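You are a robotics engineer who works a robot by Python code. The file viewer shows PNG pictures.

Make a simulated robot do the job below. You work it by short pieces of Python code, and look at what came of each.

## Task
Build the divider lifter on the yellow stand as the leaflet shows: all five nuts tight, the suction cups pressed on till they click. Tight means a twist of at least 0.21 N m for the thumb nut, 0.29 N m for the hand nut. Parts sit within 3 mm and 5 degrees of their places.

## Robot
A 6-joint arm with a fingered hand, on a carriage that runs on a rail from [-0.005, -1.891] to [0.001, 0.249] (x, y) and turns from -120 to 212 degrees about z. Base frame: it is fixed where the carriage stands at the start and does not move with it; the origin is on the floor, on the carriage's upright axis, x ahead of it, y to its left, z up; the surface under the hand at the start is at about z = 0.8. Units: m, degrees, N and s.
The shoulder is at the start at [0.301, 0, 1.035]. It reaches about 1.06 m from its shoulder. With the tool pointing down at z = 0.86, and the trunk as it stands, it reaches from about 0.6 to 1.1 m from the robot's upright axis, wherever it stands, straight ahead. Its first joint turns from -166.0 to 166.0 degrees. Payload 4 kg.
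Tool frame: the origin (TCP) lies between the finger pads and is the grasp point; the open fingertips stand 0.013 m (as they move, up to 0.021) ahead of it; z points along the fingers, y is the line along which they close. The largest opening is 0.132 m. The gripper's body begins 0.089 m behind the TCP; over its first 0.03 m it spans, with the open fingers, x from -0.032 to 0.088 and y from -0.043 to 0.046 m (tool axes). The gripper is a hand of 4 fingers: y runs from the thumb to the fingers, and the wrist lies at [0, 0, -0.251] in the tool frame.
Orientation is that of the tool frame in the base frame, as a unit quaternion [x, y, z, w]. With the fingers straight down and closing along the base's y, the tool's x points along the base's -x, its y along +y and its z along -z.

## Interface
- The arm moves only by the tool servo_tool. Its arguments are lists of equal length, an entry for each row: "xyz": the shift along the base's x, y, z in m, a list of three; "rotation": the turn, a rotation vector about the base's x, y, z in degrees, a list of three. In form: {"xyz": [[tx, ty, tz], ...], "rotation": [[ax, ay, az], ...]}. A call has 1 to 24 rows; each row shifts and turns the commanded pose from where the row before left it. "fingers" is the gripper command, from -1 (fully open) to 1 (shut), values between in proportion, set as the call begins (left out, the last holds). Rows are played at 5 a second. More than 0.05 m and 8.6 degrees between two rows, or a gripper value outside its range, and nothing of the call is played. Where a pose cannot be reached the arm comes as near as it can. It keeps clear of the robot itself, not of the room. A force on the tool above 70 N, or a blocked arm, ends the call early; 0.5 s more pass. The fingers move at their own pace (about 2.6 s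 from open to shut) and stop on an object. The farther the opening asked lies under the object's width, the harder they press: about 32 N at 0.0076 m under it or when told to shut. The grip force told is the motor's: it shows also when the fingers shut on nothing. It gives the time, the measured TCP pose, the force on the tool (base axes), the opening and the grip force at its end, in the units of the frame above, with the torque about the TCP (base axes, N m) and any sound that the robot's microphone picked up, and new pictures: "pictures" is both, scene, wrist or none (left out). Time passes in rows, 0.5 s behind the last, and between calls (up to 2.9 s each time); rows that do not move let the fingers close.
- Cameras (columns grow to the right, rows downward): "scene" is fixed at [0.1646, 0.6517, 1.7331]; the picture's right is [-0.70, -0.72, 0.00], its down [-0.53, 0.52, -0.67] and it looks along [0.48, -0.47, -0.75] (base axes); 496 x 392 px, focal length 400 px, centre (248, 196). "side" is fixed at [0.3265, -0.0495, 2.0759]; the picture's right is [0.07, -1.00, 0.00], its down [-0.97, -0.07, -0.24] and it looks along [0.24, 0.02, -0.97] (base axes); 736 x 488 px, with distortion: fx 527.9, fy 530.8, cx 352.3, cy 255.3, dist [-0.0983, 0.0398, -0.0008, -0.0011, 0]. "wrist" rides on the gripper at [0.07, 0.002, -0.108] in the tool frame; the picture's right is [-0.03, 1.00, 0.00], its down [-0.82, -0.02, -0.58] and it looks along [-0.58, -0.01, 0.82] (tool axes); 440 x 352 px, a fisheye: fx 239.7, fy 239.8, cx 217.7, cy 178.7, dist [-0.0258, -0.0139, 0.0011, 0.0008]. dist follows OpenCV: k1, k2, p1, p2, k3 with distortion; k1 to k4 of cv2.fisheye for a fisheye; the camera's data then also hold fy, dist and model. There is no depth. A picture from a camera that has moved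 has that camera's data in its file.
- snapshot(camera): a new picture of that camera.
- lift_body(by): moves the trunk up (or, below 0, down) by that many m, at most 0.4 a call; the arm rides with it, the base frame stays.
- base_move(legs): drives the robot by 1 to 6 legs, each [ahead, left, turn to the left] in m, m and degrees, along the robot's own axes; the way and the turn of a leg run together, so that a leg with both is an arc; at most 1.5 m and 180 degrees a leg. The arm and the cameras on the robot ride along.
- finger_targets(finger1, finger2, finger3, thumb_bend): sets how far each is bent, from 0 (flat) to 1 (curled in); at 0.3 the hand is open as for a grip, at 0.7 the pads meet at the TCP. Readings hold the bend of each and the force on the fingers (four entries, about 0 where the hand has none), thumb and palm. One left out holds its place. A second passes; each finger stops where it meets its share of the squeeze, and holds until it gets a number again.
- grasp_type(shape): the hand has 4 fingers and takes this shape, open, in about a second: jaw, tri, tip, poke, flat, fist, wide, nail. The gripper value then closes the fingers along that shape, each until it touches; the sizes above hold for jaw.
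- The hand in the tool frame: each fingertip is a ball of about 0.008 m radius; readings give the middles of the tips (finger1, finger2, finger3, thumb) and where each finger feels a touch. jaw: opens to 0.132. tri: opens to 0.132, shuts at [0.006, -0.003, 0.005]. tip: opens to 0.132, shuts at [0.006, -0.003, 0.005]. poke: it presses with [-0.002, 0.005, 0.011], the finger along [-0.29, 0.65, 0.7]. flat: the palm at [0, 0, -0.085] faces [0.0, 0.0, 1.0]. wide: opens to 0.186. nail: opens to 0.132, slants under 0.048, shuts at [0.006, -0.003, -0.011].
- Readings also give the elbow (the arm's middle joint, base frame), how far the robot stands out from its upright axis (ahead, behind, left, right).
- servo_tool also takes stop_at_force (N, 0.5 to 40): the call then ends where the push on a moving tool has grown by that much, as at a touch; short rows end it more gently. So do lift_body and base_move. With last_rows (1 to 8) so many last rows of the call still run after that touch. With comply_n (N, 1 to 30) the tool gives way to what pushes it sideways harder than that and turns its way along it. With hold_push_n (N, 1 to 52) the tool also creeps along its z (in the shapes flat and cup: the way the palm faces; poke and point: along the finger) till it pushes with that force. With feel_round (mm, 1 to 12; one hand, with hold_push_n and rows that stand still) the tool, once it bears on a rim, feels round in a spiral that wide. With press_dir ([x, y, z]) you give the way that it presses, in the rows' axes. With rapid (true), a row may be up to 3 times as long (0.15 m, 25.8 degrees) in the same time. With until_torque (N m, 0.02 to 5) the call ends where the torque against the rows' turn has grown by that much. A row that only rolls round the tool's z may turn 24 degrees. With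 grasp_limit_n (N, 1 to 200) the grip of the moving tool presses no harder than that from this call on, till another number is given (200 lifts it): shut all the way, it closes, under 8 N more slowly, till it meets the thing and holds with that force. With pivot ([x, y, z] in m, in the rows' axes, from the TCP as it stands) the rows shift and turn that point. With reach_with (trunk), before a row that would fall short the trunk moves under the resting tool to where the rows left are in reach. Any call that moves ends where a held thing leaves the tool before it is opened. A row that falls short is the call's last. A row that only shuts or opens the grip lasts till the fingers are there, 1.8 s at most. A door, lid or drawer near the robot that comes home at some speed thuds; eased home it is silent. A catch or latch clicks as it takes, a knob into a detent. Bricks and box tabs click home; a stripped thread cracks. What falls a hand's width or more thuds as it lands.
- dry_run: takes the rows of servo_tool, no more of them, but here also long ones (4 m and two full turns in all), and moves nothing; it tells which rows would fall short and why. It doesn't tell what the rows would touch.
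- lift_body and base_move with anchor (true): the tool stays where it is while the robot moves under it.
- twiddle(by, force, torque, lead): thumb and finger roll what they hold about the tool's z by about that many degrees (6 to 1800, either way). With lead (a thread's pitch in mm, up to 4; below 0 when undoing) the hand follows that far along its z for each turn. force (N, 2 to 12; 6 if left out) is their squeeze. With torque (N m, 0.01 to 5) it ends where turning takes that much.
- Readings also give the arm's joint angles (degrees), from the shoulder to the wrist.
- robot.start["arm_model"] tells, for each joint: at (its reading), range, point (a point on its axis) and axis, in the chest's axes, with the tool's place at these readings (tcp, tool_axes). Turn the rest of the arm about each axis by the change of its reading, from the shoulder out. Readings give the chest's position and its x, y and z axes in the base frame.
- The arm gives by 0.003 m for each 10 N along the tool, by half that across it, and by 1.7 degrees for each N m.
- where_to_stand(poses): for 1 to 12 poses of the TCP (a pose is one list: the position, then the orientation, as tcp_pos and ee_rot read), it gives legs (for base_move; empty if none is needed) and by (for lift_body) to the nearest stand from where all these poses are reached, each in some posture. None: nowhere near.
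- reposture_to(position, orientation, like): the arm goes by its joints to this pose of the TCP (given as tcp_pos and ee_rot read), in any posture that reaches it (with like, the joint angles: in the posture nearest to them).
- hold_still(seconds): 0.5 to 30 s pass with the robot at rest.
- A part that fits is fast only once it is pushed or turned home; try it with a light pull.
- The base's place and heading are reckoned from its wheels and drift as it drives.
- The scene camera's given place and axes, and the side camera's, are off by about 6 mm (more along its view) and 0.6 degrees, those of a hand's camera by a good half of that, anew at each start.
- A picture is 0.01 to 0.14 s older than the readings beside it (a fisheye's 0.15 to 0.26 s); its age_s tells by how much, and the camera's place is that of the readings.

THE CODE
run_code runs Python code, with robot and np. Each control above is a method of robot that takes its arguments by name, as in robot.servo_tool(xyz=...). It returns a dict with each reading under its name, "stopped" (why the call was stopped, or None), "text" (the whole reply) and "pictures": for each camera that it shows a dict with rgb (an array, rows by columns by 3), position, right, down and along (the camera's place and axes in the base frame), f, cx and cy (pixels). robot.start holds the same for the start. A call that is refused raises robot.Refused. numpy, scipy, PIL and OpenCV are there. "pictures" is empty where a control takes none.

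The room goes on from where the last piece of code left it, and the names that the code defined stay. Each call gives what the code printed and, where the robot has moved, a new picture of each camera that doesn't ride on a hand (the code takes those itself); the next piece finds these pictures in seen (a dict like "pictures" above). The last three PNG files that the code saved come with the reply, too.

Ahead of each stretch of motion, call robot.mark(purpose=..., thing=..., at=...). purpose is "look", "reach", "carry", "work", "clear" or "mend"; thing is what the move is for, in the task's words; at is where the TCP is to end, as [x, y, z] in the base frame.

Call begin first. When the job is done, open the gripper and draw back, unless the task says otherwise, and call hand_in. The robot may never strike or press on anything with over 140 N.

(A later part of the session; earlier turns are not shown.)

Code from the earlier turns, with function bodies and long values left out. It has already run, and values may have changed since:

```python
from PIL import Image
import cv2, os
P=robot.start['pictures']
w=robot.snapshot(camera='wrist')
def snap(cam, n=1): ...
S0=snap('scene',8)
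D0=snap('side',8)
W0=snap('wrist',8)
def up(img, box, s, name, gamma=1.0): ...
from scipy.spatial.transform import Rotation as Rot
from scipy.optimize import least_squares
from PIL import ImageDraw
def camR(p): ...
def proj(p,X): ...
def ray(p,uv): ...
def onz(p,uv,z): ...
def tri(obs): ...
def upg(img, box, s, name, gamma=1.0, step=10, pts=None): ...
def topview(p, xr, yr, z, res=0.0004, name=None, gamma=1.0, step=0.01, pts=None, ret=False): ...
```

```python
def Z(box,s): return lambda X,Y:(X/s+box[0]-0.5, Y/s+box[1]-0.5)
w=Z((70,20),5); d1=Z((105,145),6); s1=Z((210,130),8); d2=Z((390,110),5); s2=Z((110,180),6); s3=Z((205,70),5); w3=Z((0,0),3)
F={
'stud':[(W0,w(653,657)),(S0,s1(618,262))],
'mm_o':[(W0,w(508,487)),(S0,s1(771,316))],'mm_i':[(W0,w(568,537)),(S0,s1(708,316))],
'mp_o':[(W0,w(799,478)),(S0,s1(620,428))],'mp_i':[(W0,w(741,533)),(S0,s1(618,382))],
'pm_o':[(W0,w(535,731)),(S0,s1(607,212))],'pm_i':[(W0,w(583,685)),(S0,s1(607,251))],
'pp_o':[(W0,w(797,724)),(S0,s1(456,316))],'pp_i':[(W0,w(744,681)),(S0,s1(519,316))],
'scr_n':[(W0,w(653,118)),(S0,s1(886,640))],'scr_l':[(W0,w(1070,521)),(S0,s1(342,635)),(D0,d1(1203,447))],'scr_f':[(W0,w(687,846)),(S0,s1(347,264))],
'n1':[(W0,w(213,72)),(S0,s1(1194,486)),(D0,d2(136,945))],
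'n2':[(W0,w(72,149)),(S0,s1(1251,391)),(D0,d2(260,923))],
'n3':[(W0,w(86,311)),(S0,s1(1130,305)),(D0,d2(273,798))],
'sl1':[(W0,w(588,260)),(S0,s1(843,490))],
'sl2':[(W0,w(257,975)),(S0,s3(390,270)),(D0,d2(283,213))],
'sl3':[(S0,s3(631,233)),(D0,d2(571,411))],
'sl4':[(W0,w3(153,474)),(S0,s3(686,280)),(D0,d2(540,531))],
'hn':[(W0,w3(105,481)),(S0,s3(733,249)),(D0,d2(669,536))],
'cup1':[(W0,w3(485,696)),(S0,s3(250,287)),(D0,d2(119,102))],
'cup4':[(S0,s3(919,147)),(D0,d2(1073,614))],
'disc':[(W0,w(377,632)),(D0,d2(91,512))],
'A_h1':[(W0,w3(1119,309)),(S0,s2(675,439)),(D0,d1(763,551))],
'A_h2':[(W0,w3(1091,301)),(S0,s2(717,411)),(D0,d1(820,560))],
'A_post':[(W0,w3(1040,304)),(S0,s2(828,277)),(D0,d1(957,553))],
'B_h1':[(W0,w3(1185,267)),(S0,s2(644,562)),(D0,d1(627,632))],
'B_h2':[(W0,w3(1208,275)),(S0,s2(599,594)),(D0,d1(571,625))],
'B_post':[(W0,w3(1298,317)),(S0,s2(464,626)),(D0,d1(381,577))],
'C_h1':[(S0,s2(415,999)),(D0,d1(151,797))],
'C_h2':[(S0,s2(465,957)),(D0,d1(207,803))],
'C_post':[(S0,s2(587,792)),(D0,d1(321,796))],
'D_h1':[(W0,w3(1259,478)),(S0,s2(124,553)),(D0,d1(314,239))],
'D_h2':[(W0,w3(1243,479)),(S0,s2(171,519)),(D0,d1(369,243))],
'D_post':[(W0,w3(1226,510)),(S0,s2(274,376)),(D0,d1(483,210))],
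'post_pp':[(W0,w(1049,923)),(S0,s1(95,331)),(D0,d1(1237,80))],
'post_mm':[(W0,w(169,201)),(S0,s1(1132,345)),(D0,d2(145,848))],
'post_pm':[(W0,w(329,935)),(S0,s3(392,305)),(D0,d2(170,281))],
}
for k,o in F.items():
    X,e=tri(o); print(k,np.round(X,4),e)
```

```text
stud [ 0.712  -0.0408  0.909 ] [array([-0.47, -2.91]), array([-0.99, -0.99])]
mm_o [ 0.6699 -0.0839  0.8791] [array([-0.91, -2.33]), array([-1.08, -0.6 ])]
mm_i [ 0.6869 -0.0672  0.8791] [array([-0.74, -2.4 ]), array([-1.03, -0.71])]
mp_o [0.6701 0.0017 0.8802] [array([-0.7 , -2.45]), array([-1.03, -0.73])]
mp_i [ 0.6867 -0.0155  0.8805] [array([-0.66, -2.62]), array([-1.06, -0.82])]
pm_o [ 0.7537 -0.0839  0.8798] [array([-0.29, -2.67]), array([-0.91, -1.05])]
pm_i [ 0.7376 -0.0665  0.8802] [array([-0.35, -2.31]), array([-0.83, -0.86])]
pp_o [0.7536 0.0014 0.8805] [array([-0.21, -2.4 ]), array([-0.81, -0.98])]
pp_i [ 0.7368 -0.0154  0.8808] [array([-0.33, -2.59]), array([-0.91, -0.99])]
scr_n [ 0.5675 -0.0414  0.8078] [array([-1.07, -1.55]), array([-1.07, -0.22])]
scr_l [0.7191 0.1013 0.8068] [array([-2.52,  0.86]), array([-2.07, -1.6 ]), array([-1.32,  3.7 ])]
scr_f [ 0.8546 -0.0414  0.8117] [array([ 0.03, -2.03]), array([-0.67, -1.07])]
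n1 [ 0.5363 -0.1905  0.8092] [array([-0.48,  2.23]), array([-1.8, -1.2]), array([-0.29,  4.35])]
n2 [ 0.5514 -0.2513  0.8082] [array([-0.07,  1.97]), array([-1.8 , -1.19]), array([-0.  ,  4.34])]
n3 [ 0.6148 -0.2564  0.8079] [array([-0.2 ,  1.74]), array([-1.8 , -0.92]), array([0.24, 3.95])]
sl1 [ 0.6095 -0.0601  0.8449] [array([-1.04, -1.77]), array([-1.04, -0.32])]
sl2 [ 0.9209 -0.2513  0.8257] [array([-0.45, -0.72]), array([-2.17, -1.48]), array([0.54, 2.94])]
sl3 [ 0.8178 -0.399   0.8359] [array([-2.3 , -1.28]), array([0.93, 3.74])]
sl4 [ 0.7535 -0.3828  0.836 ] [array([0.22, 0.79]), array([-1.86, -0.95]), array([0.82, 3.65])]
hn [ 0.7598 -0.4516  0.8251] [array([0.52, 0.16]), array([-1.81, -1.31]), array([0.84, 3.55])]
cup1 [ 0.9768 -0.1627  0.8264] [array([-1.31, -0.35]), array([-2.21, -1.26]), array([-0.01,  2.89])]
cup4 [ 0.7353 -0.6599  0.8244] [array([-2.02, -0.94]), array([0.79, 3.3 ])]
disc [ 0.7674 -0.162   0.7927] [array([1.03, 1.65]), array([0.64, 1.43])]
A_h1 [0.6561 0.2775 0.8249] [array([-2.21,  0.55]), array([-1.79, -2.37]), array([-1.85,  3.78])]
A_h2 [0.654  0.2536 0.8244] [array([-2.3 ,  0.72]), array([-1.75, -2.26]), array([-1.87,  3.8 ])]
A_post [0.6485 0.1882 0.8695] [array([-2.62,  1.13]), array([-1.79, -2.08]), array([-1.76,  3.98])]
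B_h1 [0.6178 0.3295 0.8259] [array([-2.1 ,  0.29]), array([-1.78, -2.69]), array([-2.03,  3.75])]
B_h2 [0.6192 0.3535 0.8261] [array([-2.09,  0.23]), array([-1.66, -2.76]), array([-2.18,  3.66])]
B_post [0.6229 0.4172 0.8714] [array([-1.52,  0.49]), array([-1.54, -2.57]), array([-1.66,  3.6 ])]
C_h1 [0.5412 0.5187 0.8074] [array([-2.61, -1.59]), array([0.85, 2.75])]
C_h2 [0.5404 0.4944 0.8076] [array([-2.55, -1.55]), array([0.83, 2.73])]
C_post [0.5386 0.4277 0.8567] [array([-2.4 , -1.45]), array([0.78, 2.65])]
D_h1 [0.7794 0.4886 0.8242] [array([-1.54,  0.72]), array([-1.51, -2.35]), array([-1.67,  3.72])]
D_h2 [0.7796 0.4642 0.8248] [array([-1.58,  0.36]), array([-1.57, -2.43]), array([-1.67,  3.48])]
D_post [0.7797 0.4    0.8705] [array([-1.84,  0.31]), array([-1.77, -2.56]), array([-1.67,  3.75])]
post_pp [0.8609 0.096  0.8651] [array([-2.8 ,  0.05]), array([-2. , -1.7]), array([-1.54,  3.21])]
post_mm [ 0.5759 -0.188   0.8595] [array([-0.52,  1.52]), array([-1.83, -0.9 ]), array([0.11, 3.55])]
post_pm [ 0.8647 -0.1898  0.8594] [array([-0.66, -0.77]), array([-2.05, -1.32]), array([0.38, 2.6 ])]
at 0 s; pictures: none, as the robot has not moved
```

```python
import copy
S0['cam']='scene'; D0['cam']='side'; W0['cam']='wrist'
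CAL={'scene':np.zeros(6),'side':np.zeros(6),'wrist':np.zeros(6)}
def corr(p,c=None):
    if c is None: c=CAL[p['cam']]
    R=camR(p); q=dict(p)
    q['position']=np.array(p['position'])+R@c[:3]
    R2=R@Rot.from_rotvec(c[3:6]).as_matrix()
    q['right'],q['down'],q['along']=R2[:,0],R2[:,1],R2[:,2]
    return q
def BA(F,extra=None,verbose=True):
    names=list(F); cams=['scene','side','wrist']
    X0=np.array([tri([(corr(p),uv) for p,uv in F[k]])[0] for k in names])
    pics={}
    for i,k in enumerate(names):
        for p,uv in F[k]: pics.setdefault(id(p),[p,[],[]]); pics[id(p)][1].append(i); pics[id(p)][2].append(uv)
    sig={'scene':[.004,.004,.008,.007,.007,.007],'side':[.004,.004,.008,.007,.007,.007],'wrist':[.002,.002,.004,.004,.004,.004]}
    def res(x):
        C={c:x[6*i:6*i+6] for i,c in enumerate(cams)}; X=x[18:].reshape(-1,3); r=[]
        for p,idx,uv in pics.values():
            r.append(((proj(corr(p,C[p['cam']]),X[idx])-np.array(uv))/0.3).ravel())
        for c in cams: r.append(C[c]/sig[c])
        if extra: r.append(np.array(extra(dict(zip(names,X)))))
        return np.concatenate(r)
    s=least_squares(res,np.concatenate([CAL[c] for c in cams]+[X0.ravel()]),loss='soft_l1',x_scale=0.001)
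    for i,c in enumerate(cams): CAL[c]=s.x[6*i:6*i+6]
    X=dict(zip(names,s.x[18:].reshape(-1,3)))
    if verbose:
        for c in cams: print(c,np.round(CAL[c][:3]*1000,1),np.round(np.degrees(CAL[c][3:]),2))
        for k in names: print(k,np.round(X[k],4),[tuple(np.round(proj(corr(p),X[k])[0]-uv,1)) for p,uv in F[k]])
    return X
np.set_printoptions(legacy='1.25',suppress=True,linewidth=160) if np.__version__>='2' else np.set_printoptions(suppress=True,linewidth=160)
def ex(X):
    r=[]
    for grp in (['n1','n2','n3'],['mm_o','mm_i','mp_o','mp_i','pm_o','pm_i','pp_o','pp_i'],['post_pp','post_mm','post_pm'],['scr_n','scr_l','scr_f'],['sl3','sl4'],['D_h1','D_h2','C_h1','C_h2'],['cup1','cup4']):
        z=np.array([X[k][2] for k in grp]); r+=list((z-z.mean())/0.0005)
    return r
PT=BA(F,ex)
```

```text
scene [-0.6 -2.3  1. ] [ 0.2  -0.22  0.04]
side [-3.1  0.1 -2.5] [-0.44 -0.15  0.  ]
wrist [-0.5 -0.5  0.7] [-0.16  0.05 -0.01]
stud [ 0.7155 -0.0403  0.9121] [(-0.0, -0.1), (-0.1, -0.1)]
mm_o [ 0.6727 -0.0821  0.8839] [(-0.1, -0.0), (-0.2, 0.2)]
mm_i [ 0.6896 -0.0658  0.8838] [(-0.0, -0.0), (-0.1, 0.0)]
mp_o [0.6733 0.0022 0.8839] [(-0.0, -0.0), (-0.1, 0.1)]
mp_i [ 0.6902 -0.0149  0.8839] [(-0.1, -0.1), (-0.2, 0.0)]
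pm_o [ 0.7569 -0.0831  0.8838] [(0.0, -0.1), (-0.0, -0.3)]
pm_i [ 0.7405 -0.0658  0.8838] [(0.0, 0.0), (0.1, -0.0)]
pp_o [0.7569 0.0016 0.8837] [(0.1, 0.0), (0.1, -0.2)]
pp_i [ 0.7404 -0.0151  0.8838] [(0.0, -0.1), (-0.0, -0.1)]
scr_n [ 0.571  -0.0397  0.8144] [(-0.1, -0.0), (-0.2, 0.2)]
scr_l [0.7152 0.1037 0.8143] [(0.1, 0.1), (0.0, 0.1), (0.1, 0.1)]
scr_f [ 0.8591 -0.0414  0.8142] [(0.1, -0.0), (0.1, -0.2)]
n1 [ 0.5343 -0.1839  0.82  ] [(0.1, 0.0), (0.1, -0.1), (0.1, 0.0)]
n2 [ 0.5491 -0.2432  0.82  ] [(0.0, 0.0), (0.1, -0.1), (-0.1, 0.0)]
n3 [ 0.6111 -0.2476  0.8201] [(-0.0, 0.1), (0.1, 0.3), (-0.0, -0.0)]
sl1 [ 0.612  -0.0579  0.8525] [(-0.0, -0.0), (-0.0, -0.0)]
sl2 [ 0.9101 -0.2412  0.8403] [(0.2, -0.1), (0.1, -0.2), (0.1, 0.0)]
sl3 [ 0.8106 -0.3868  0.8488] [(-0.6, 0.0), (0.1, 0.2)]
sl4 [ 0.7469 -0.3709  0.8487] [(-0.2, 0.5), (-0.0, 0.4), (-0.1, 0.2)]
hn [ 0.7537 -0.4391  0.8373] [(-0.1, -0.0), (-0.1, 0.1), (-0.0, -0.0)]
cup1 [ 0.9663 -0.155   0.8388] [(-0.0, 0.2), (0.0, 0.2), (0.0, 0.0)]
cup4 [ 0.7282 -0.6443  0.8388] [(0.1, 0.1), (-0.0, -0.1)]
disc [ 0.7484 -0.1515  0.8251] [(0.1, 0.1), (0.1, 0.1)]
A_h1 [0.6539 0.2792 0.8289] [(-0.0, -0.0), (-0.0, -0.1), (-0.1, 0.0)]
A_h2 [0.6518 0.2553 0.8286] [(-0.0, 0.1), (0.1, -0.0), (-0.1, 0.1)]
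A_post [0.6461 0.19   0.8737] [(0.0, 0.3), (0.1, 0.1), (0.0, 0.3)]
B_h1 [0.616  0.3312 0.8294] [(-0.1, -0.2), (-0.1, -0.2), (-0.2, -0.0)]
B_h2 [0.6174 0.3552 0.8296] [(-0.2, -0.2), (-0.0, -0.2), (-0.3, -0.1)]
B_post [0.6209 0.4189 0.8743] [(0.2, 0.1), (0.0, 0.2), (0.3, -0.1)]
C_h1 [0.5333 0.5189 0.8286] [(-0.1, 0.0), (0.1, 0.0)]
C_h2 [0.5327 0.4951 0.8286] [(0.0, 0.0), (0.0, -0.0)]
C_post [0.5314 0.4296 0.8757] [(0.1, 0.1), (-0.0, -0.2)]
D_h1 [0.7767 0.4898 0.8285] [(0.1, 0.4), (0.1, 0.1), (0.0, 0.1)]
D_h2 [0.7769 0.4656 0.8286] [(0.0, -0.0), (0.0, 0.1), (0.1, -0.1)]
D_post [0.777  0.4016 0.8742] [(-0.0, -0.0), (-0.2, -0.1), (0.0, 0.2)]
post_pp [0.8553 0.0988 0.8725] [(-0.2, 0.0), (0.1, 0.1), (-0.4, -0.1)]
post_mm [ 0.5733 -0.18    0.8724] [(-0.0, -0.3), (-0.0, -0.2), (-0.0, -0.9)]
post_pm [ 0.8553 -0.1814  0.8726] [(0.3, -0.3), (0.3, -0.0), (0.2, -0.3)]
at 0 s; pictures: none, as the robot has not moved
```

```python
S0c,D0c,W0c=corr(S0),corr(D0),corr(W0)
topview(D0c,(0.48,0.84),(0.02,0.60),0.8286,res=0.0005,name='a.png',step=0.02)
topview(S0c,(0.48,0.84),(0.02,0.60),0.8286,res=0.0005,name='b.png',step=0.02)
topview(W0c,(0.50,0.92),(-0.28,0.32),0.8286,res=0.0005,name='c.png',step=0.02)
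```

```text
at 0 s; pictures: a.png, b.png, c.png
```

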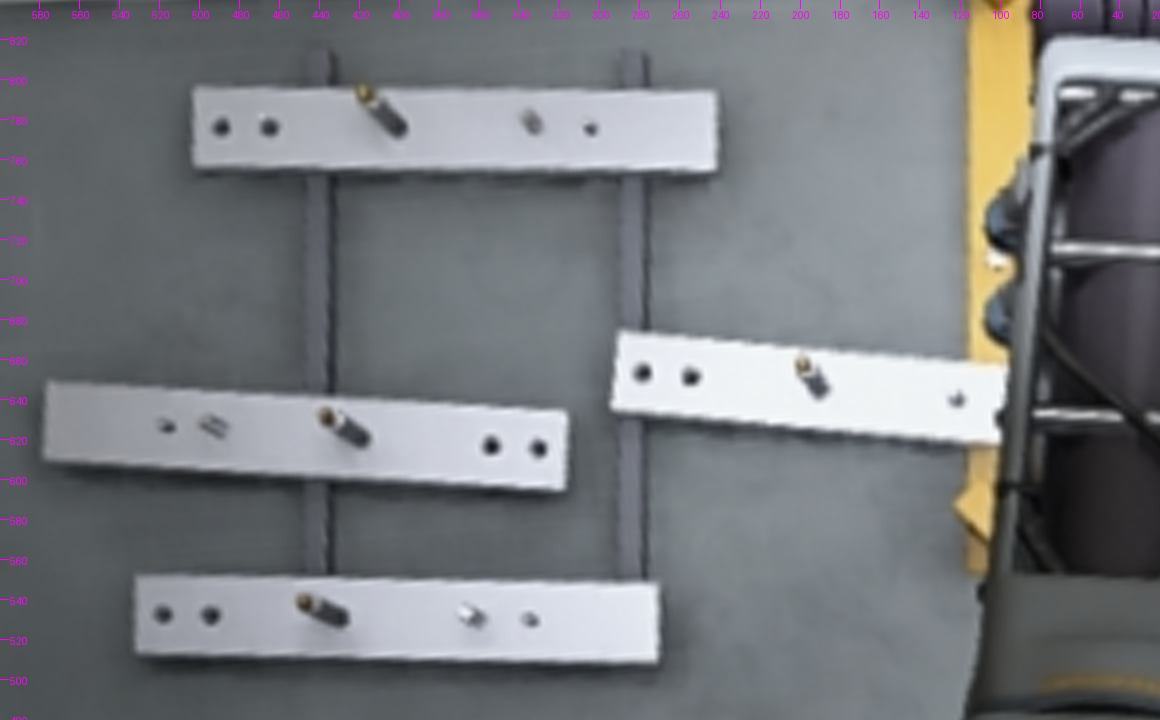

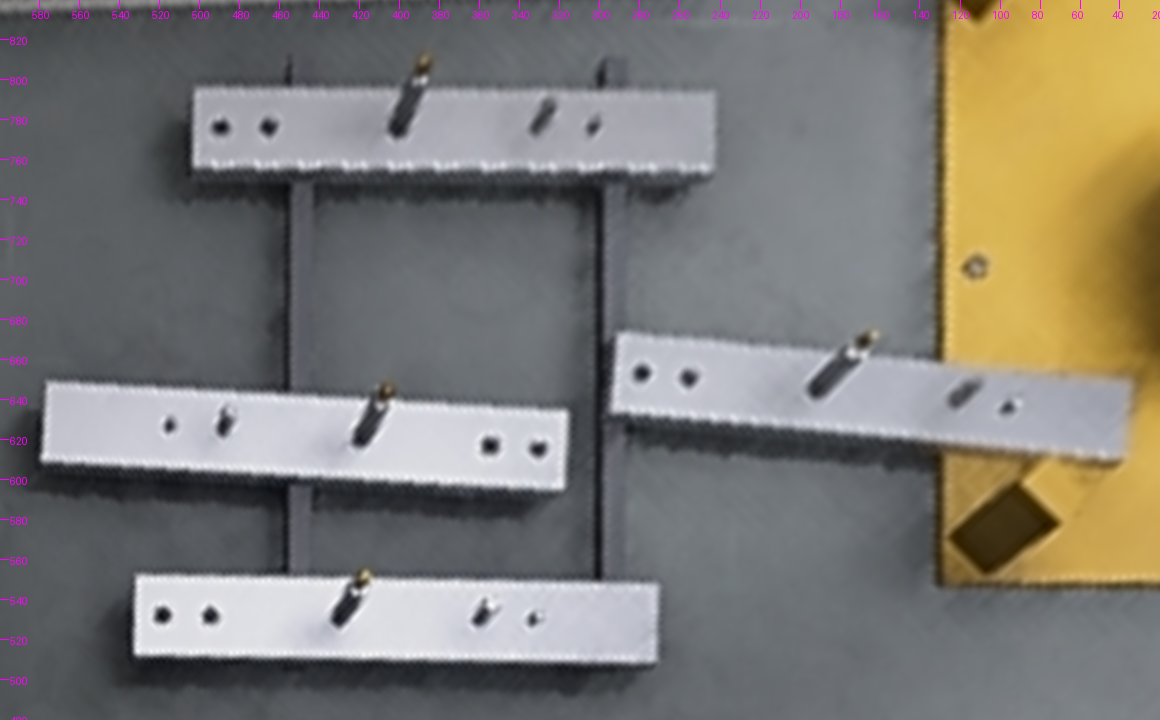

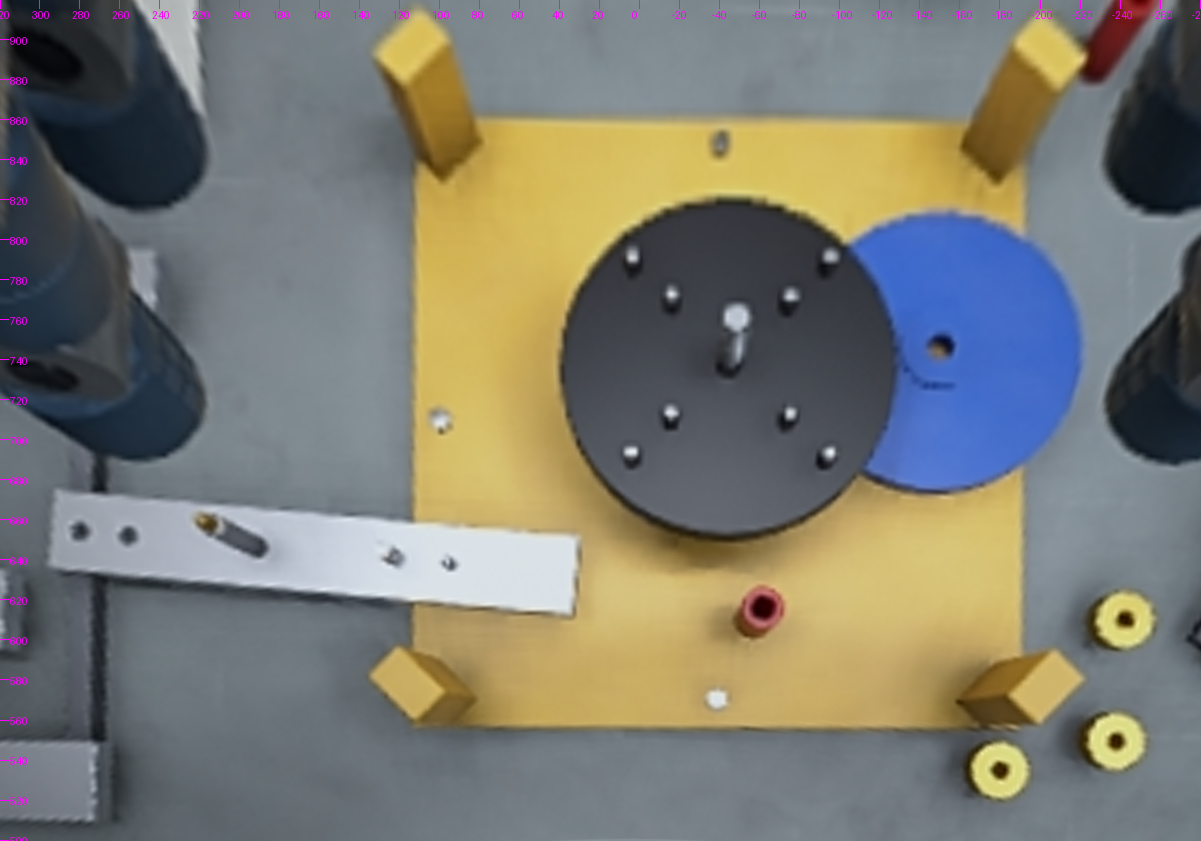

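```python
W0b=snap('wrist',30); W0b['cam']='wrist'
def tile(ims,name):
    W=sum(i.width for i in ims); H=max(i.height for i in ims); o=Image.new('RGB',(W,H)); x=0
    for i in ims: o.paste(i,(x,0)); x+=i.width
    o.save(name)
tile([topview(c,(0.66,0.84),(-0.24,-0.06),0.823,res=0.0004,step=0.02,gamma=0.8) for c in (corr(W0b),S0c,D0c)],'a.png')
topview(D0c,(0.46,1.04),(-0.70,-0.10),0.815,res=0.0005,name='b.png',step=0.02,gamma=0.7)
upg(S0['rgb'],(340,85,450,175),11,'c.png',0.55)
```

```text
at 0 s; pictures: a.png, b.png, c.png
```

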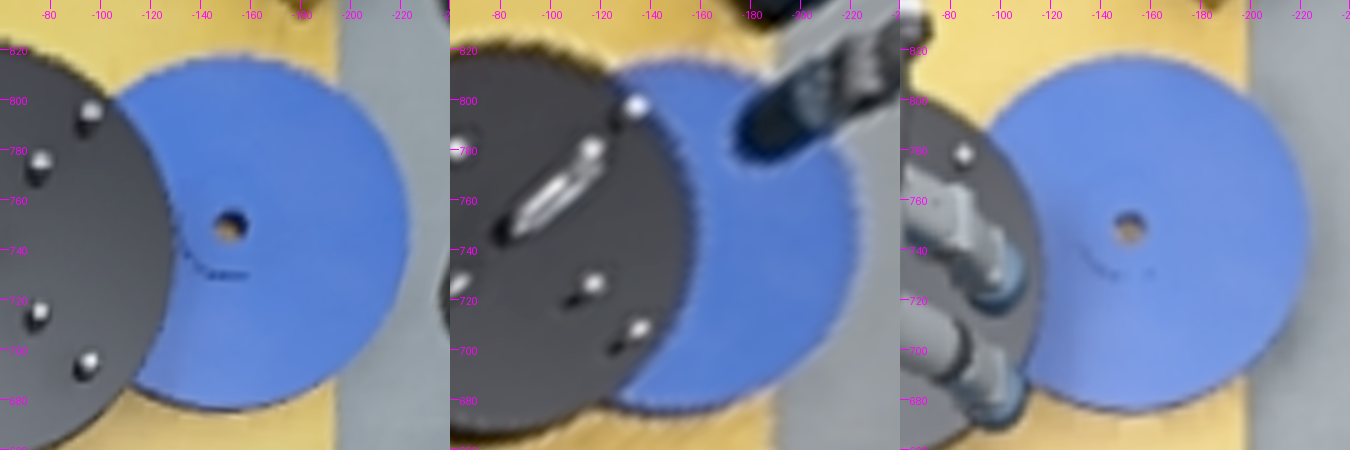

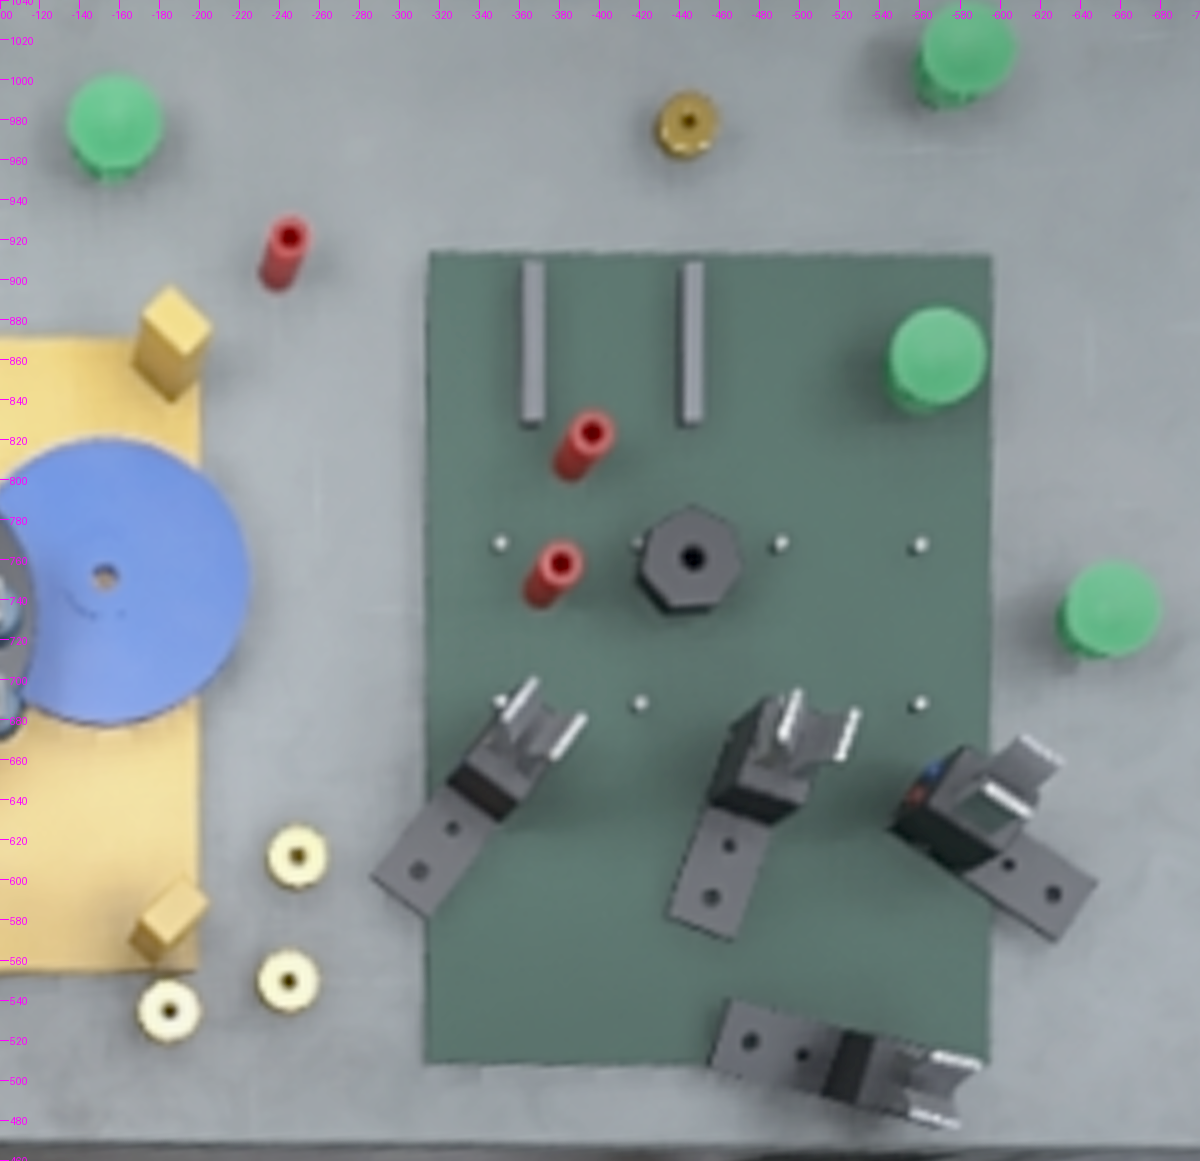

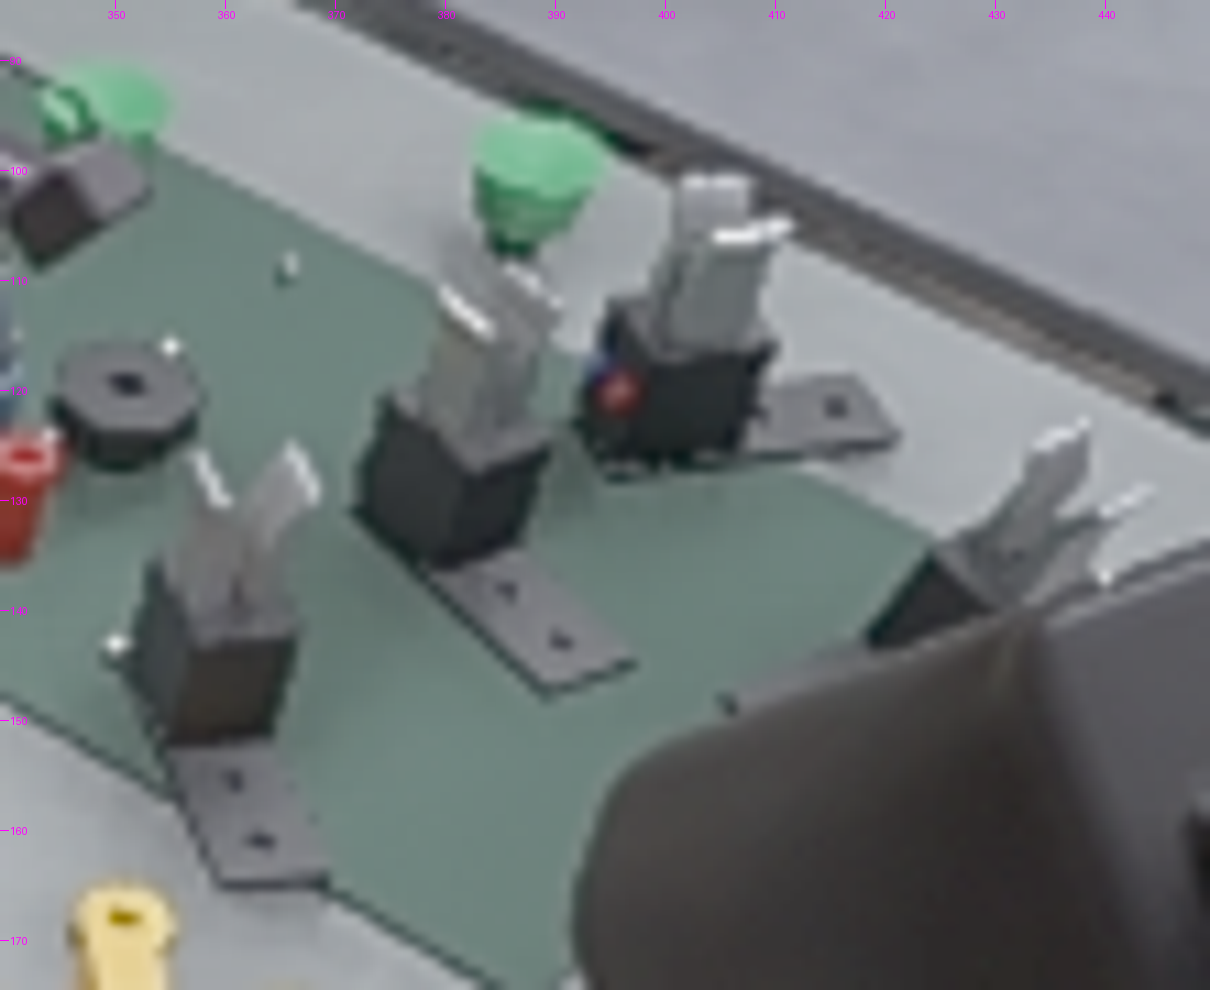

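```python
s4=Z((340,85),11)
G={
'mat_c':[(S0c,s3(917,531)),(D0c,d2(400,1016)),(W0c,w3(171,121))],
'plate_mm':[(S0c,s1(1165,458)),(D0c,d2(165,903))],
'plate_mp':[(S0c,s1(632,916)),(W0c,w(1141,94))],
'postfoot_pp':[(S0c,s1(123,461)),(W0c,w(1033,802))],
'b1_h':[(S0c,s4(260,840)),(D0c,d2(395,821)),(W0c,w3(190,255))],
'b1_d':[(S0c,s4(234,780)),(D0c,d2(430,781)),(W0c,w3(176,288))],
'b2_h':[(S0c,s4(562,640)),(D0c,d2(689,867)),(W0c,w3(50,282))],
'b2_d':[(S0c,s4(507,589)),(D0c,d2(707,817)),(W0c,w3(50,314))],
'b3_h':[(S0c,s4(835,408)),(D0c,d2(1027,886))],
'b4_h':[(S0c,s4(729,705)),(D0c,d2(728,1016))],
'b1_j1':[(S0c,s4(211,478)),(D0c,d2(499,661))],
'b1_j2':[(S0c,s4(305,473)),(D0c,d2(547,698))],
'b2_j1':[(S0c,s4(468,310)),(D0c,d2(765,695))],
'b2_j2':[(S0c,s4(534,290)),(D0c,d2(822,715))],
'b3_j1':[(S0c,s4(752,232)),(D0c,d2(975,790))],
'b3_j2':[(S0c,s4(715,181)),(D0c,d2(1010,743))],
'b1_blk1':[(S0c,s4(190,645)),(D0c,d2(441,717))],
'b1_blk2':[(S0c,s4(297,635)),(D0c,d2(494,757))],
'matpin':[(S0c,s4(116,643)),(D0c,d2(480,659)),(W0c,w3(171,379))],
'matpin2':[(S0c,s4(290,264)),(D0c,d2(887,540))],
'sl1_foot':[(S0c,s1(833,557)),(W0c,w(602,240))],
'A_c1':[(S0c,s1(598,604)),(W0c,w(881,357))],
'A_c2':[(S0c,s1(671,674)),(W0c,w(891,244))],
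'A_dowel':[(S0c,s1(512,713)),(W0c,w(1075,325))],
'B_c1':[(S0c,s2(117,892)),(D0c,d1(66,513))],
'B_c2':[(S0c,s2(165,962)),(D0c,d1(46,601))],
'cup3':[(S0c,s4(112,97)),(D0c,d2(897,368))],
}
for k,o in G.items():
    X,e=tri(o); print(k,np.round(X,4),e)
tile([topview(c,(0.46,0.66),(-0.30,-0.12),0.80,res=0.0004,step=0.02,gamma=0.8) for c in (corr(W0b),S0c,D0c)],'a.png')
tile([topview(c,(0.84,1.04),(-0.30,-0.12),0.80,res=0.0004,step=0.02,gamma=0.8) for c in (corr(W0b),S0c,D0c)],'b.png')
```

```text
mat_c [ 0.511  -0.3151  0.8069] [array([-0.25,  0.3 ]), array([-0.08, -0.15]), array([-0.66, -0.01])]
plate_mm [ 0.557  -0.1986  0.8079] [array([-0.26, -0.12]), array([0.08, 0.36])]
plate_mp [0.5565 0.1192 0.8102] [array([-0.45, -0.18]), array([-0.33, -0.72])]
postfoot_pp [0.84   0.1023 0.8142] [array([-0.02, -0.03]), array([-0.  , -0.05])]
b1_h [ 0.6052 -0.3089  0.8149] [array([-0.19,  0.09]), array([ 0.01, -0.1 ]), array([-0.32, -0.19])]
b1_d [ 0.6257 -0.3255  0.816 ] [array([0.04, 0.02]), array([-0.04,  0.08]), array([-0.  ,  0.18])]
b2_h [ 0.5916 -0.455   0.8163] [array([-0.02, -0.09]), array([0.04, 0.04]), array([ 0.1, -0.1])]
b2_d [ 0.6168 -0.4635  0.8171] [array([ 0.2 , -0.06]), array([-0.08,  0.12]), array([0.18, 0.23])]
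b3_h [ 0.594  -0.6269  0.8139] [array([-0.02, -0.01]), array([0.01, 0.03])]
b4_h [ 0.53   -0.4733  0.8111] [array([2.79, 1.05]), array([-1.02, -3.97])]
b1_j1 [ 0.664  -0.3372  0.905 ] [array([0.09, 0.05]), array([-0.04, -0.14])]
b1_j2 [ 0.6473 -0.3603  0.9041] [array([-0.18, -0.08]), array([0.07, 0.27])]
b2_j1 [ 0.6565 -0.4623  0.9057] [array([0.08, 0.04]), array([-0.03, -0.13])]
b2_j2 [ 0.6498 -0.4905  0.9023] [array([0.09, 0.04]), array([-0.03, -0.13])]
b3_j1 [ 0.6174 -0.5615  0.9057] [array([-0.18, -0.07]), array([0.07, 0.27])]
b3_j2 [ 0.6413 -0.5797  0.9043] [array([-0.18, -0.08]), array([0.07, 0.29])]
b1_blk1 [ 0.6481 -0.3206  0.8591] [array([0.25, 0.12]), array([-0.09, -0.37])]
b1_blk2 [ 0.6289 -0.3466  0.86  ] [array([-0.09, -0.04]), array([0.03, 0.13])]
matpin [ 0.6884 -0.3491  0.8188] [array([-0.07,  0.02]), array([0.  , 0.17]), array([-0.06,  0.14])]
matpin2 [ 0.7666 -0.558   0.8184] [array([0.02, 0.01]), array([-0.01, -0.03])]
sl1_foot [ 0.6114 -0.0579  0.8152] [array([-0.09, -0.03]), array([-0.09, -0.14])]
A_c1 [0.652  0.0316 0.8264] [array([0.03, 0.02]), array([0.02, 0.06])]
A_c2 [0.6135 0.0346 0.8218] [array([-0.23, -0.1 ]), array([-0.18, -0.41])]
A_dowel [0.6374 0.0948 0.8299] [array([-0.16, -0.1 ]), array([-0.1 , -0.31])]
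B_c1 [0.6497 0.5767 0.8273] [array([-0.22, -0.12]), array([0.09, 0.22])]
B_c2 [0.6121 0.5787 0.8275] [array([0.03, 0.02]), array([-0.01, -0.03])]
cup3 [ 0.8462 -0.5531  0.8507] [array([-0.04, -0.02]), array([0.02, 0.06])]
at 0 s; pictures: a.png, b.png
```

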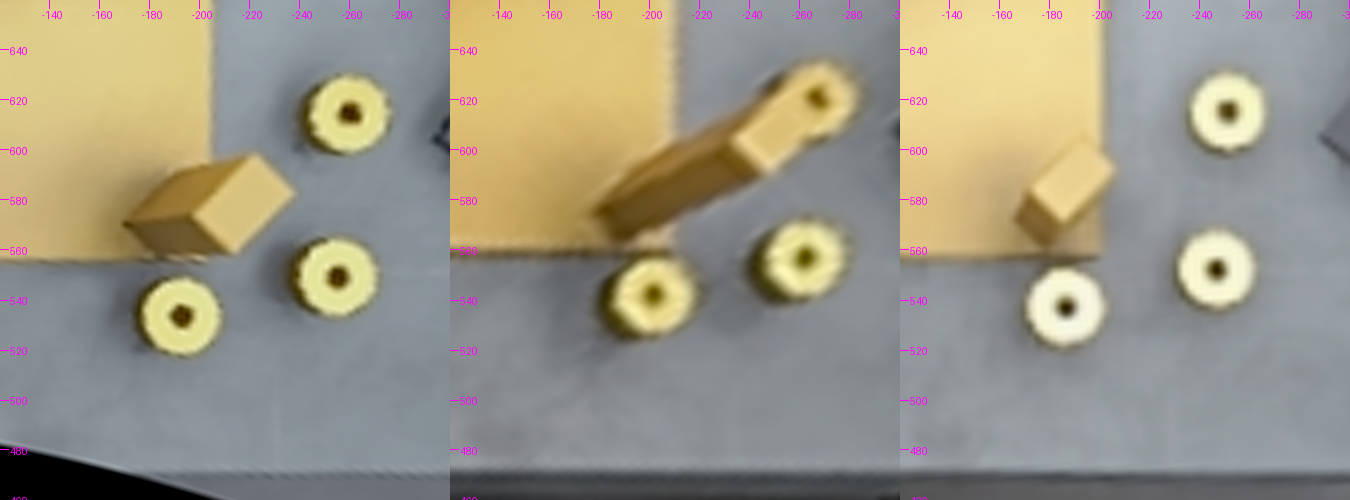

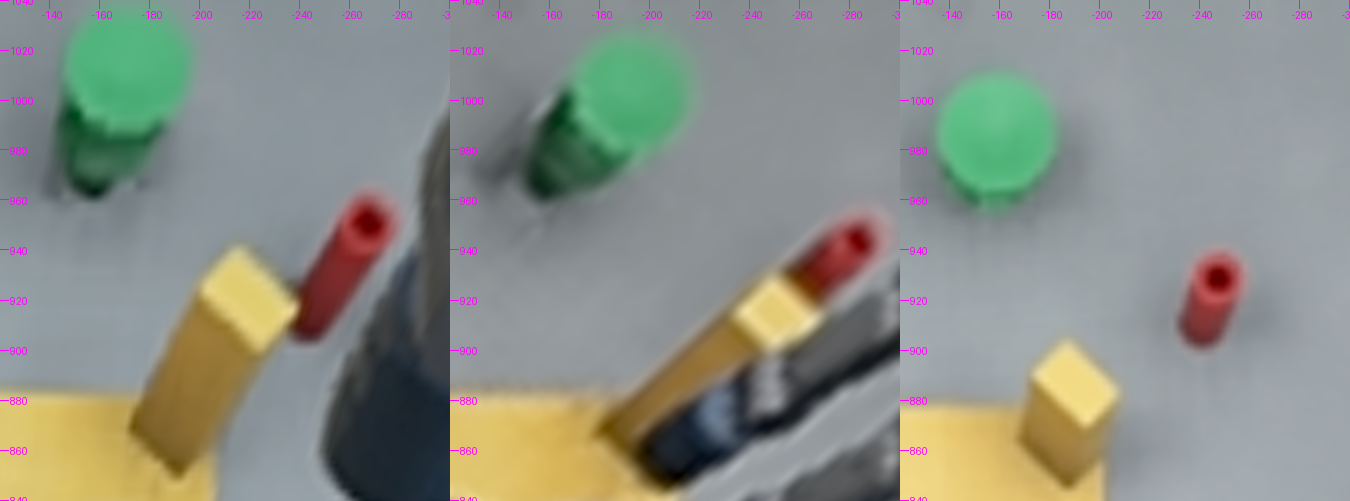

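```python
ST=dict(robot.start); LOG=[]
def Rdown(yaw):
    c,s=np.cos(np.radians(yaw)),np.sin(np.radians(yaw))
    return Rot.from_matrix(np.array([[c,s,0],[s,-c,0],[0,0,-1]]).T)
def pos(): return np.array(ST['tcp_pos'],float)
def rot(): return Rot.from_quat(ST['ee_rot'])
def yaw_now():
    x=rot().as_matrix()[:,0]; y=np.degrees(np.arctan2(x[1],x[0])); j=ST['joint angles']
    ref=90-j[0]-j[6]
    return y+360*np.round((ref-y)/360)
def upd(r,show=True):
    global ST
    ST=r; LOG.append({k:v for k,v in r.items() if k!='pictures'})
    if show:
        z=rot().as_matrix()[:,2]
        print('t',r['clock'],'pos',r['tcp_pos'],'yaw %.1f'%yaw_now(),'tilt',np.round(np.degrees(z[:2]),1),'F',r['wrist_force'],'T',r['torque'],'w',r['width'],'g',r['grip_force'],'stop',r['stopped'])
        known=set(robot.start.keys())
        for l in r['text'].split('\n'):
            if l.split(':')[0] not in known and l.strip(): print('   |',l)
    return r
def plan(wps,yaw=None,vmax=0.045,wmax=8.0,rad=0.04,yr=(0,1),Rt=None,acc=0.015,vend=0.008):
    P=[pos()]+[np.array(w,float) for w in wps]
    pts=[P[0]]
    for i in range(1,len(P)-1):
        a,b,c=P[i-1],P[i],P[i+1]; la,lc=np.linalg.norm(b-a),np.linalg.norm(c-b)
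        ra=min(rad,la*0.5); rc=min(rad,lc*0.5)
        A=b+(a-b)/max(la,1e-9)*ra; C=b+(c-b)/max(lc,1e-9)*rc
        for t in np.linspace(0,1,12): pts.append((1-t)**2*A+2*t*(1-t)*b+t*t*C)
    pts.append(P[-1]); pts=np.array(pts)
    L=np.concatenate([[0],np.cumsum(np.linalg.norm(np.diff(pts,axis=0),axis=1)+1e-9)])
    y0=yaw_now(); y1=y0 if yaw is None else yaw
    Rend=Rdown(y1) if Rt is None else Rt
    resid=(Rot.from_euler('z',y0-y1,degrees=True)*Rend*rot().inv()).as_rotvec()
    u=np.linspace(0,1,600); X=np.stack([np.interp(u*L[-1],L,pts[:,k]) for k in range(3)],1)
    q=np.clip((u-yr[0])/(yr[1]-yr[0]),0,1); tot=abs(y1-y0)+np.degrees(np.linalg.norm(resid))
    ds=L[-1]/599; s=u*L[-1]
    v=np.minimum(vmax,np.minimum(np.sqrt(0.008**2+2*acc*s),np.sqrt(vend**2+2*acc*0.7*(L[-1]-s))))
    dt=np.maximum(ds/v[1:],np.diff(q)*tot/wmax); T=np.concatenate([[0],np.cumsum(dt+1e-9)])
    n=max(1,int(np.ceil(T[-1]))); tk=np.linspace(0,T[-1],n+1); uk=np.interp(tk,T,u)
    Xk=np.stack([np.interp(uk,u,X[:,k]) for k in range(3)],1); qk=np.interp(uk,u,q)
    Rk=[Rot.from_euler('z',(y1-y0)*a,degrees=True)*Rot.from_rotvec(resid*a) for a in qk]
    xyz=np.diff(Xk,axis=0); rv=np.array([(Rk[i+1]*Rk[i].inv()).as_rotvec(degrees=True) for i in range(n)])
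    return xyz,rv
def dry(xyz,rv):
    k=int(np.ceil(len(xyz)/24))
    if k>1:
        xyz=np.array([xyz[i:i+k].sum(0) for i in range(0,len(xyz),k)]); rv=np.array([rv[i:i+k].sum(0) for i in range(0,len(rv),k)])
    return robot.dry_run(xyz=np.round(xyz,5).tolist(),rotation=np.round(rv,3).tolist())
def play(xyz,rv,show=True,**kw):
    xyz=np.array(xyz,float); rv=np.array(rv,float)
    n=len(xyz); k=int(np.ceil(n/24)); m=int(np.ceil(n/k))
    for i in range(0,n,m):
        r=upd(robot.servo_tool(xyz=np.round(xyz[i:i+m],5).tolist(),rotation=np.round(rv[i:i+m],3).tolist(),**kw),show)
        if r['stopped']: break
    return r
def mark(purpose,thing,at): robot.mark(purpose=purpose,thing=thing,at=[round(float(a),4) for a in at])
def wsnap(n=4):
    p=snap('wrist',n); p['cam']='wrist'; p['tcp']=pos(); p['R']=rot().as_matrix(); p['tips']=np.array(ST['fingertips']); return p
W0['tcp']=pos(); W0['R']=rot().as_matrix()
print(yaw_now())
xyz,rv=plan([(0.748,-0.152,0.93),(0.748,-0.152,0.83)],yaw=115,yr=(0,0.6)); print(len(xyz))
r=dry(xyz,rv); print(r)
for t,y in [((0.534,-0.184,0.82),200),((0.549,-0.243,0.82),200),((0.612,-0.058,0.845),180),((0.532,0.41,0.83),90),((0.538,0.136,0.92),135),((0.578,0.097,0.89),135),((0.99,-0.57,0.83),150),((0.975,-0.443,0.815),150),((0.728,-0.644,0.83),150)]:
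    xyz,rv=plan([t],yaw=y); print(t,dry(xyz,rv)['text'])
```

```text
180.0
14
{'stopped': None, 'text': 'every row is in reach\nfingertips at the last pose, as now bent (base frame): [[0.807, -0.104, 0.825], [0.822, -0.137, 0.825], [0.688, -0.2, 0.825], [0.672, -0.167, 0.825]]', 'every row is in reach': '', 'fingertips at the last pose, as now bent (base frame)': [[0.807, -0.104, 0.825], [0.822, -0.137, 0.825], [0.688, -0.2, 0.825], [0.672, -0.167, 0.825]], 'pictures': {}}
(0.534, -0.184, 0.82) would fall short: row 8, 9, 11 (row 8: joint 3 at its end (1 is at the shoulder); short by 0.013 m and 1.0 degrees; the last pose is in reach with the trunk moved by 0.05 m; with reach_with the robot looks for a place from which the rows are in reach)
fingertips at the last pose, as now bent (base frame): [[0.491, -0.121, 0.815], [0.525, -0.109, 0.815], [0.576, -0.248, 0.815], [0.542, -0.26, 0.815]]
(0.549, -0.243, 0.82) every row is in reach
fingertips at the last pose, as now bent (base frame): [[0.506, -0.18, 0.815], [0.54, -0.167, 0.815], [0.591, -0.307, 0.815], [0.557, -0.319, 0.815]]
(0.612, -0.058, 0.845) every row is in reach
fingertips at the last pose, as now bent (base frame): [[0.593, 0.016, 0.84], [0.629, 0.016, 0.84], [0.629, -0.132, 0.84], [0.593, -0.132, 0.84]]
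(0.532, 0.41, 0.83) every row is in reach
fingertips at the last pose, as now bent (base frame): [[0.605, 0.428, 0.825], [0.605, 0.392, 0.825], [0.457, 0.392, 0.825], [0.457, 0.428, 0.825]]
(0.538, 0.136, 0.92) would fall short: row 9 (row 9: joint 3 at its end (1 is at the shoulder); short by 0.009 m and 2.0 degrees; the last pose is in reach with the trunk moved by -0.05 m; with reach_with the robot looks for a place from which the rows are in reach)
fingertips at the last pose, as now bent (base frame): [[0.577, 0.201, 0.915], [0.602, 0.175, 0.915], [0.498, 0.071, 0.915], [0.472, 0.096, 0.915]]
(0.578, 0.097, 0.89) every row is in reach
fingertips at the last pose, as now bent (base frame): [[0.617, 0.162, 0.885], [0.642, 0.136, 0.885], [0.537, 0.032, 0.885], [0.512, 0.057, 0.885]]
(0.99, -0.57, 0.83) would fall short: row 16, 17, 18, 19 (row 16: the arm is stretched; short by 0.039 m and 2.0 degrees; no clear posture reaches the last pose from here; with reach_with the robot looks for a place from which the rows are in reach)
fingertips at the last pose, as now bent (base frame): [[1.011, -0.497, 0.825], [1.042, -0.515, 0.825], [0.968, -0.644, 0.825], [0.937, -0.626, 0.825]]
(0.975, -0.443, 0.815) would fall short: row 17 (row 17: the arm is stretched; short by 0.004 m and 0.0 degrees; the last pose is in reach with the trunk moved by -0.05 m; with reach_with the robot looks for a place from which the rows are in reach)
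fingertips at the last pose, as now bent (base frame): [[0.996, -0.37, 0.81], [1.027, -0.388, 0.81], [0.953, -0.516, 0.81], [0.922, -0.498, 0.81]]
(0.728, -0.644, 0.83) every row is in reach
fingertips at the last pose, as now bent (base frame): [[0.749, -0.571, 0.826], [0.78, -0.589, 0.826], [0.706, -0.718, 0.826], [0.675, -0.7, 0.826]]
at 0 s; pictures: scene, side
```

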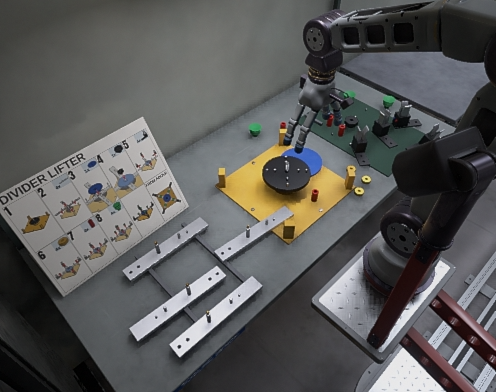

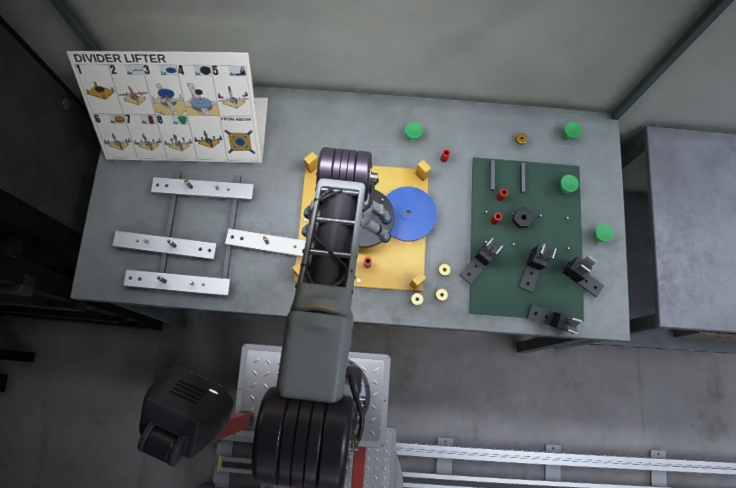

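```python
mark('reach','blue disc',(0.748,-0.152,0.826))
upd(robot.lift_body(by=-0.09)); print(ST['chest position'],ST['joint angles'])
upd(robot.grasp_type(shape='wide')); print(ST['fingertips'],ST['bend'])
xyz,rv=plan([(0.735,-0.14,0.99),(0.748,-0.152,0.915)],yaw=117,yr=(0,0.9))
print(dry(xyz,rv)['text'])
play(xyz,rv,fingers=-0.65); print(ST['fingertips'],ST['bend'])
robot.hold_still(seconds=0.5)
W1=wsnap(8); upg(W1['rgb'],(0,0,440,352),3,'a.png',0.8,step=20)
```

```text
t 1.7 pos [0.625, -0.0124, 1.0113] yaw 180.0 tilt [0. 0.] F [0.1, 0.9, 0.3] T [0.02, 0.03, 0.03] w 0.1317 g 0.0 stop None
[0.3176, 0.0004, 0.9463] [2.4, -13.0, 0.0, 125.3, 0.0, 67.7, -92.4]
t 2.6 pos [0.624, -0.0128, 1.0101] yaw 180.0 tilt [0. 0.] F [0.8, -0.1, 0.0] T [-0.02, 0.0, 0.01] w 0.1861 g 0.1 stop None
[[0.0179, 0.1027, -0.0123], [-0.018, 0.1014, -0.0117], [-0.0182, -0.1024, -0.0121], [0.0184, -0.1011, -0.0135]] [0.02, 0.02, 0.02, 0.0]
every row is in reach
fingertips at the last pose, as now bent (base frame): [[0.831, -0.09, 0.927], [0.847, -0.122, 0.927], [0.665, -0.214, 0.927], [0.65, -0.182, 0.929]]
t 5.1 pos [0.7482, -0.1508, 0.9144] yaw 117.1 tilt [ 0.1 -0.2] F [-0.2, 0.4, -0.2] T [-0.02, 0.01, 0.01] w 0.1493 g 0.0 stop None
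   | joints allow a turn about the tool's z of: [220.0, -120.0]
[[0.0177, 0.086, -0.0015], [-0.0183, 0.0854, -0.0009], [-0.0179, -0.0854, -0.0005], [0.018, -0.0848, -0.0015]] [0.2, 0.2, 0.2, 0.16]
at 6 s; pictures: scene, side, a.png
```

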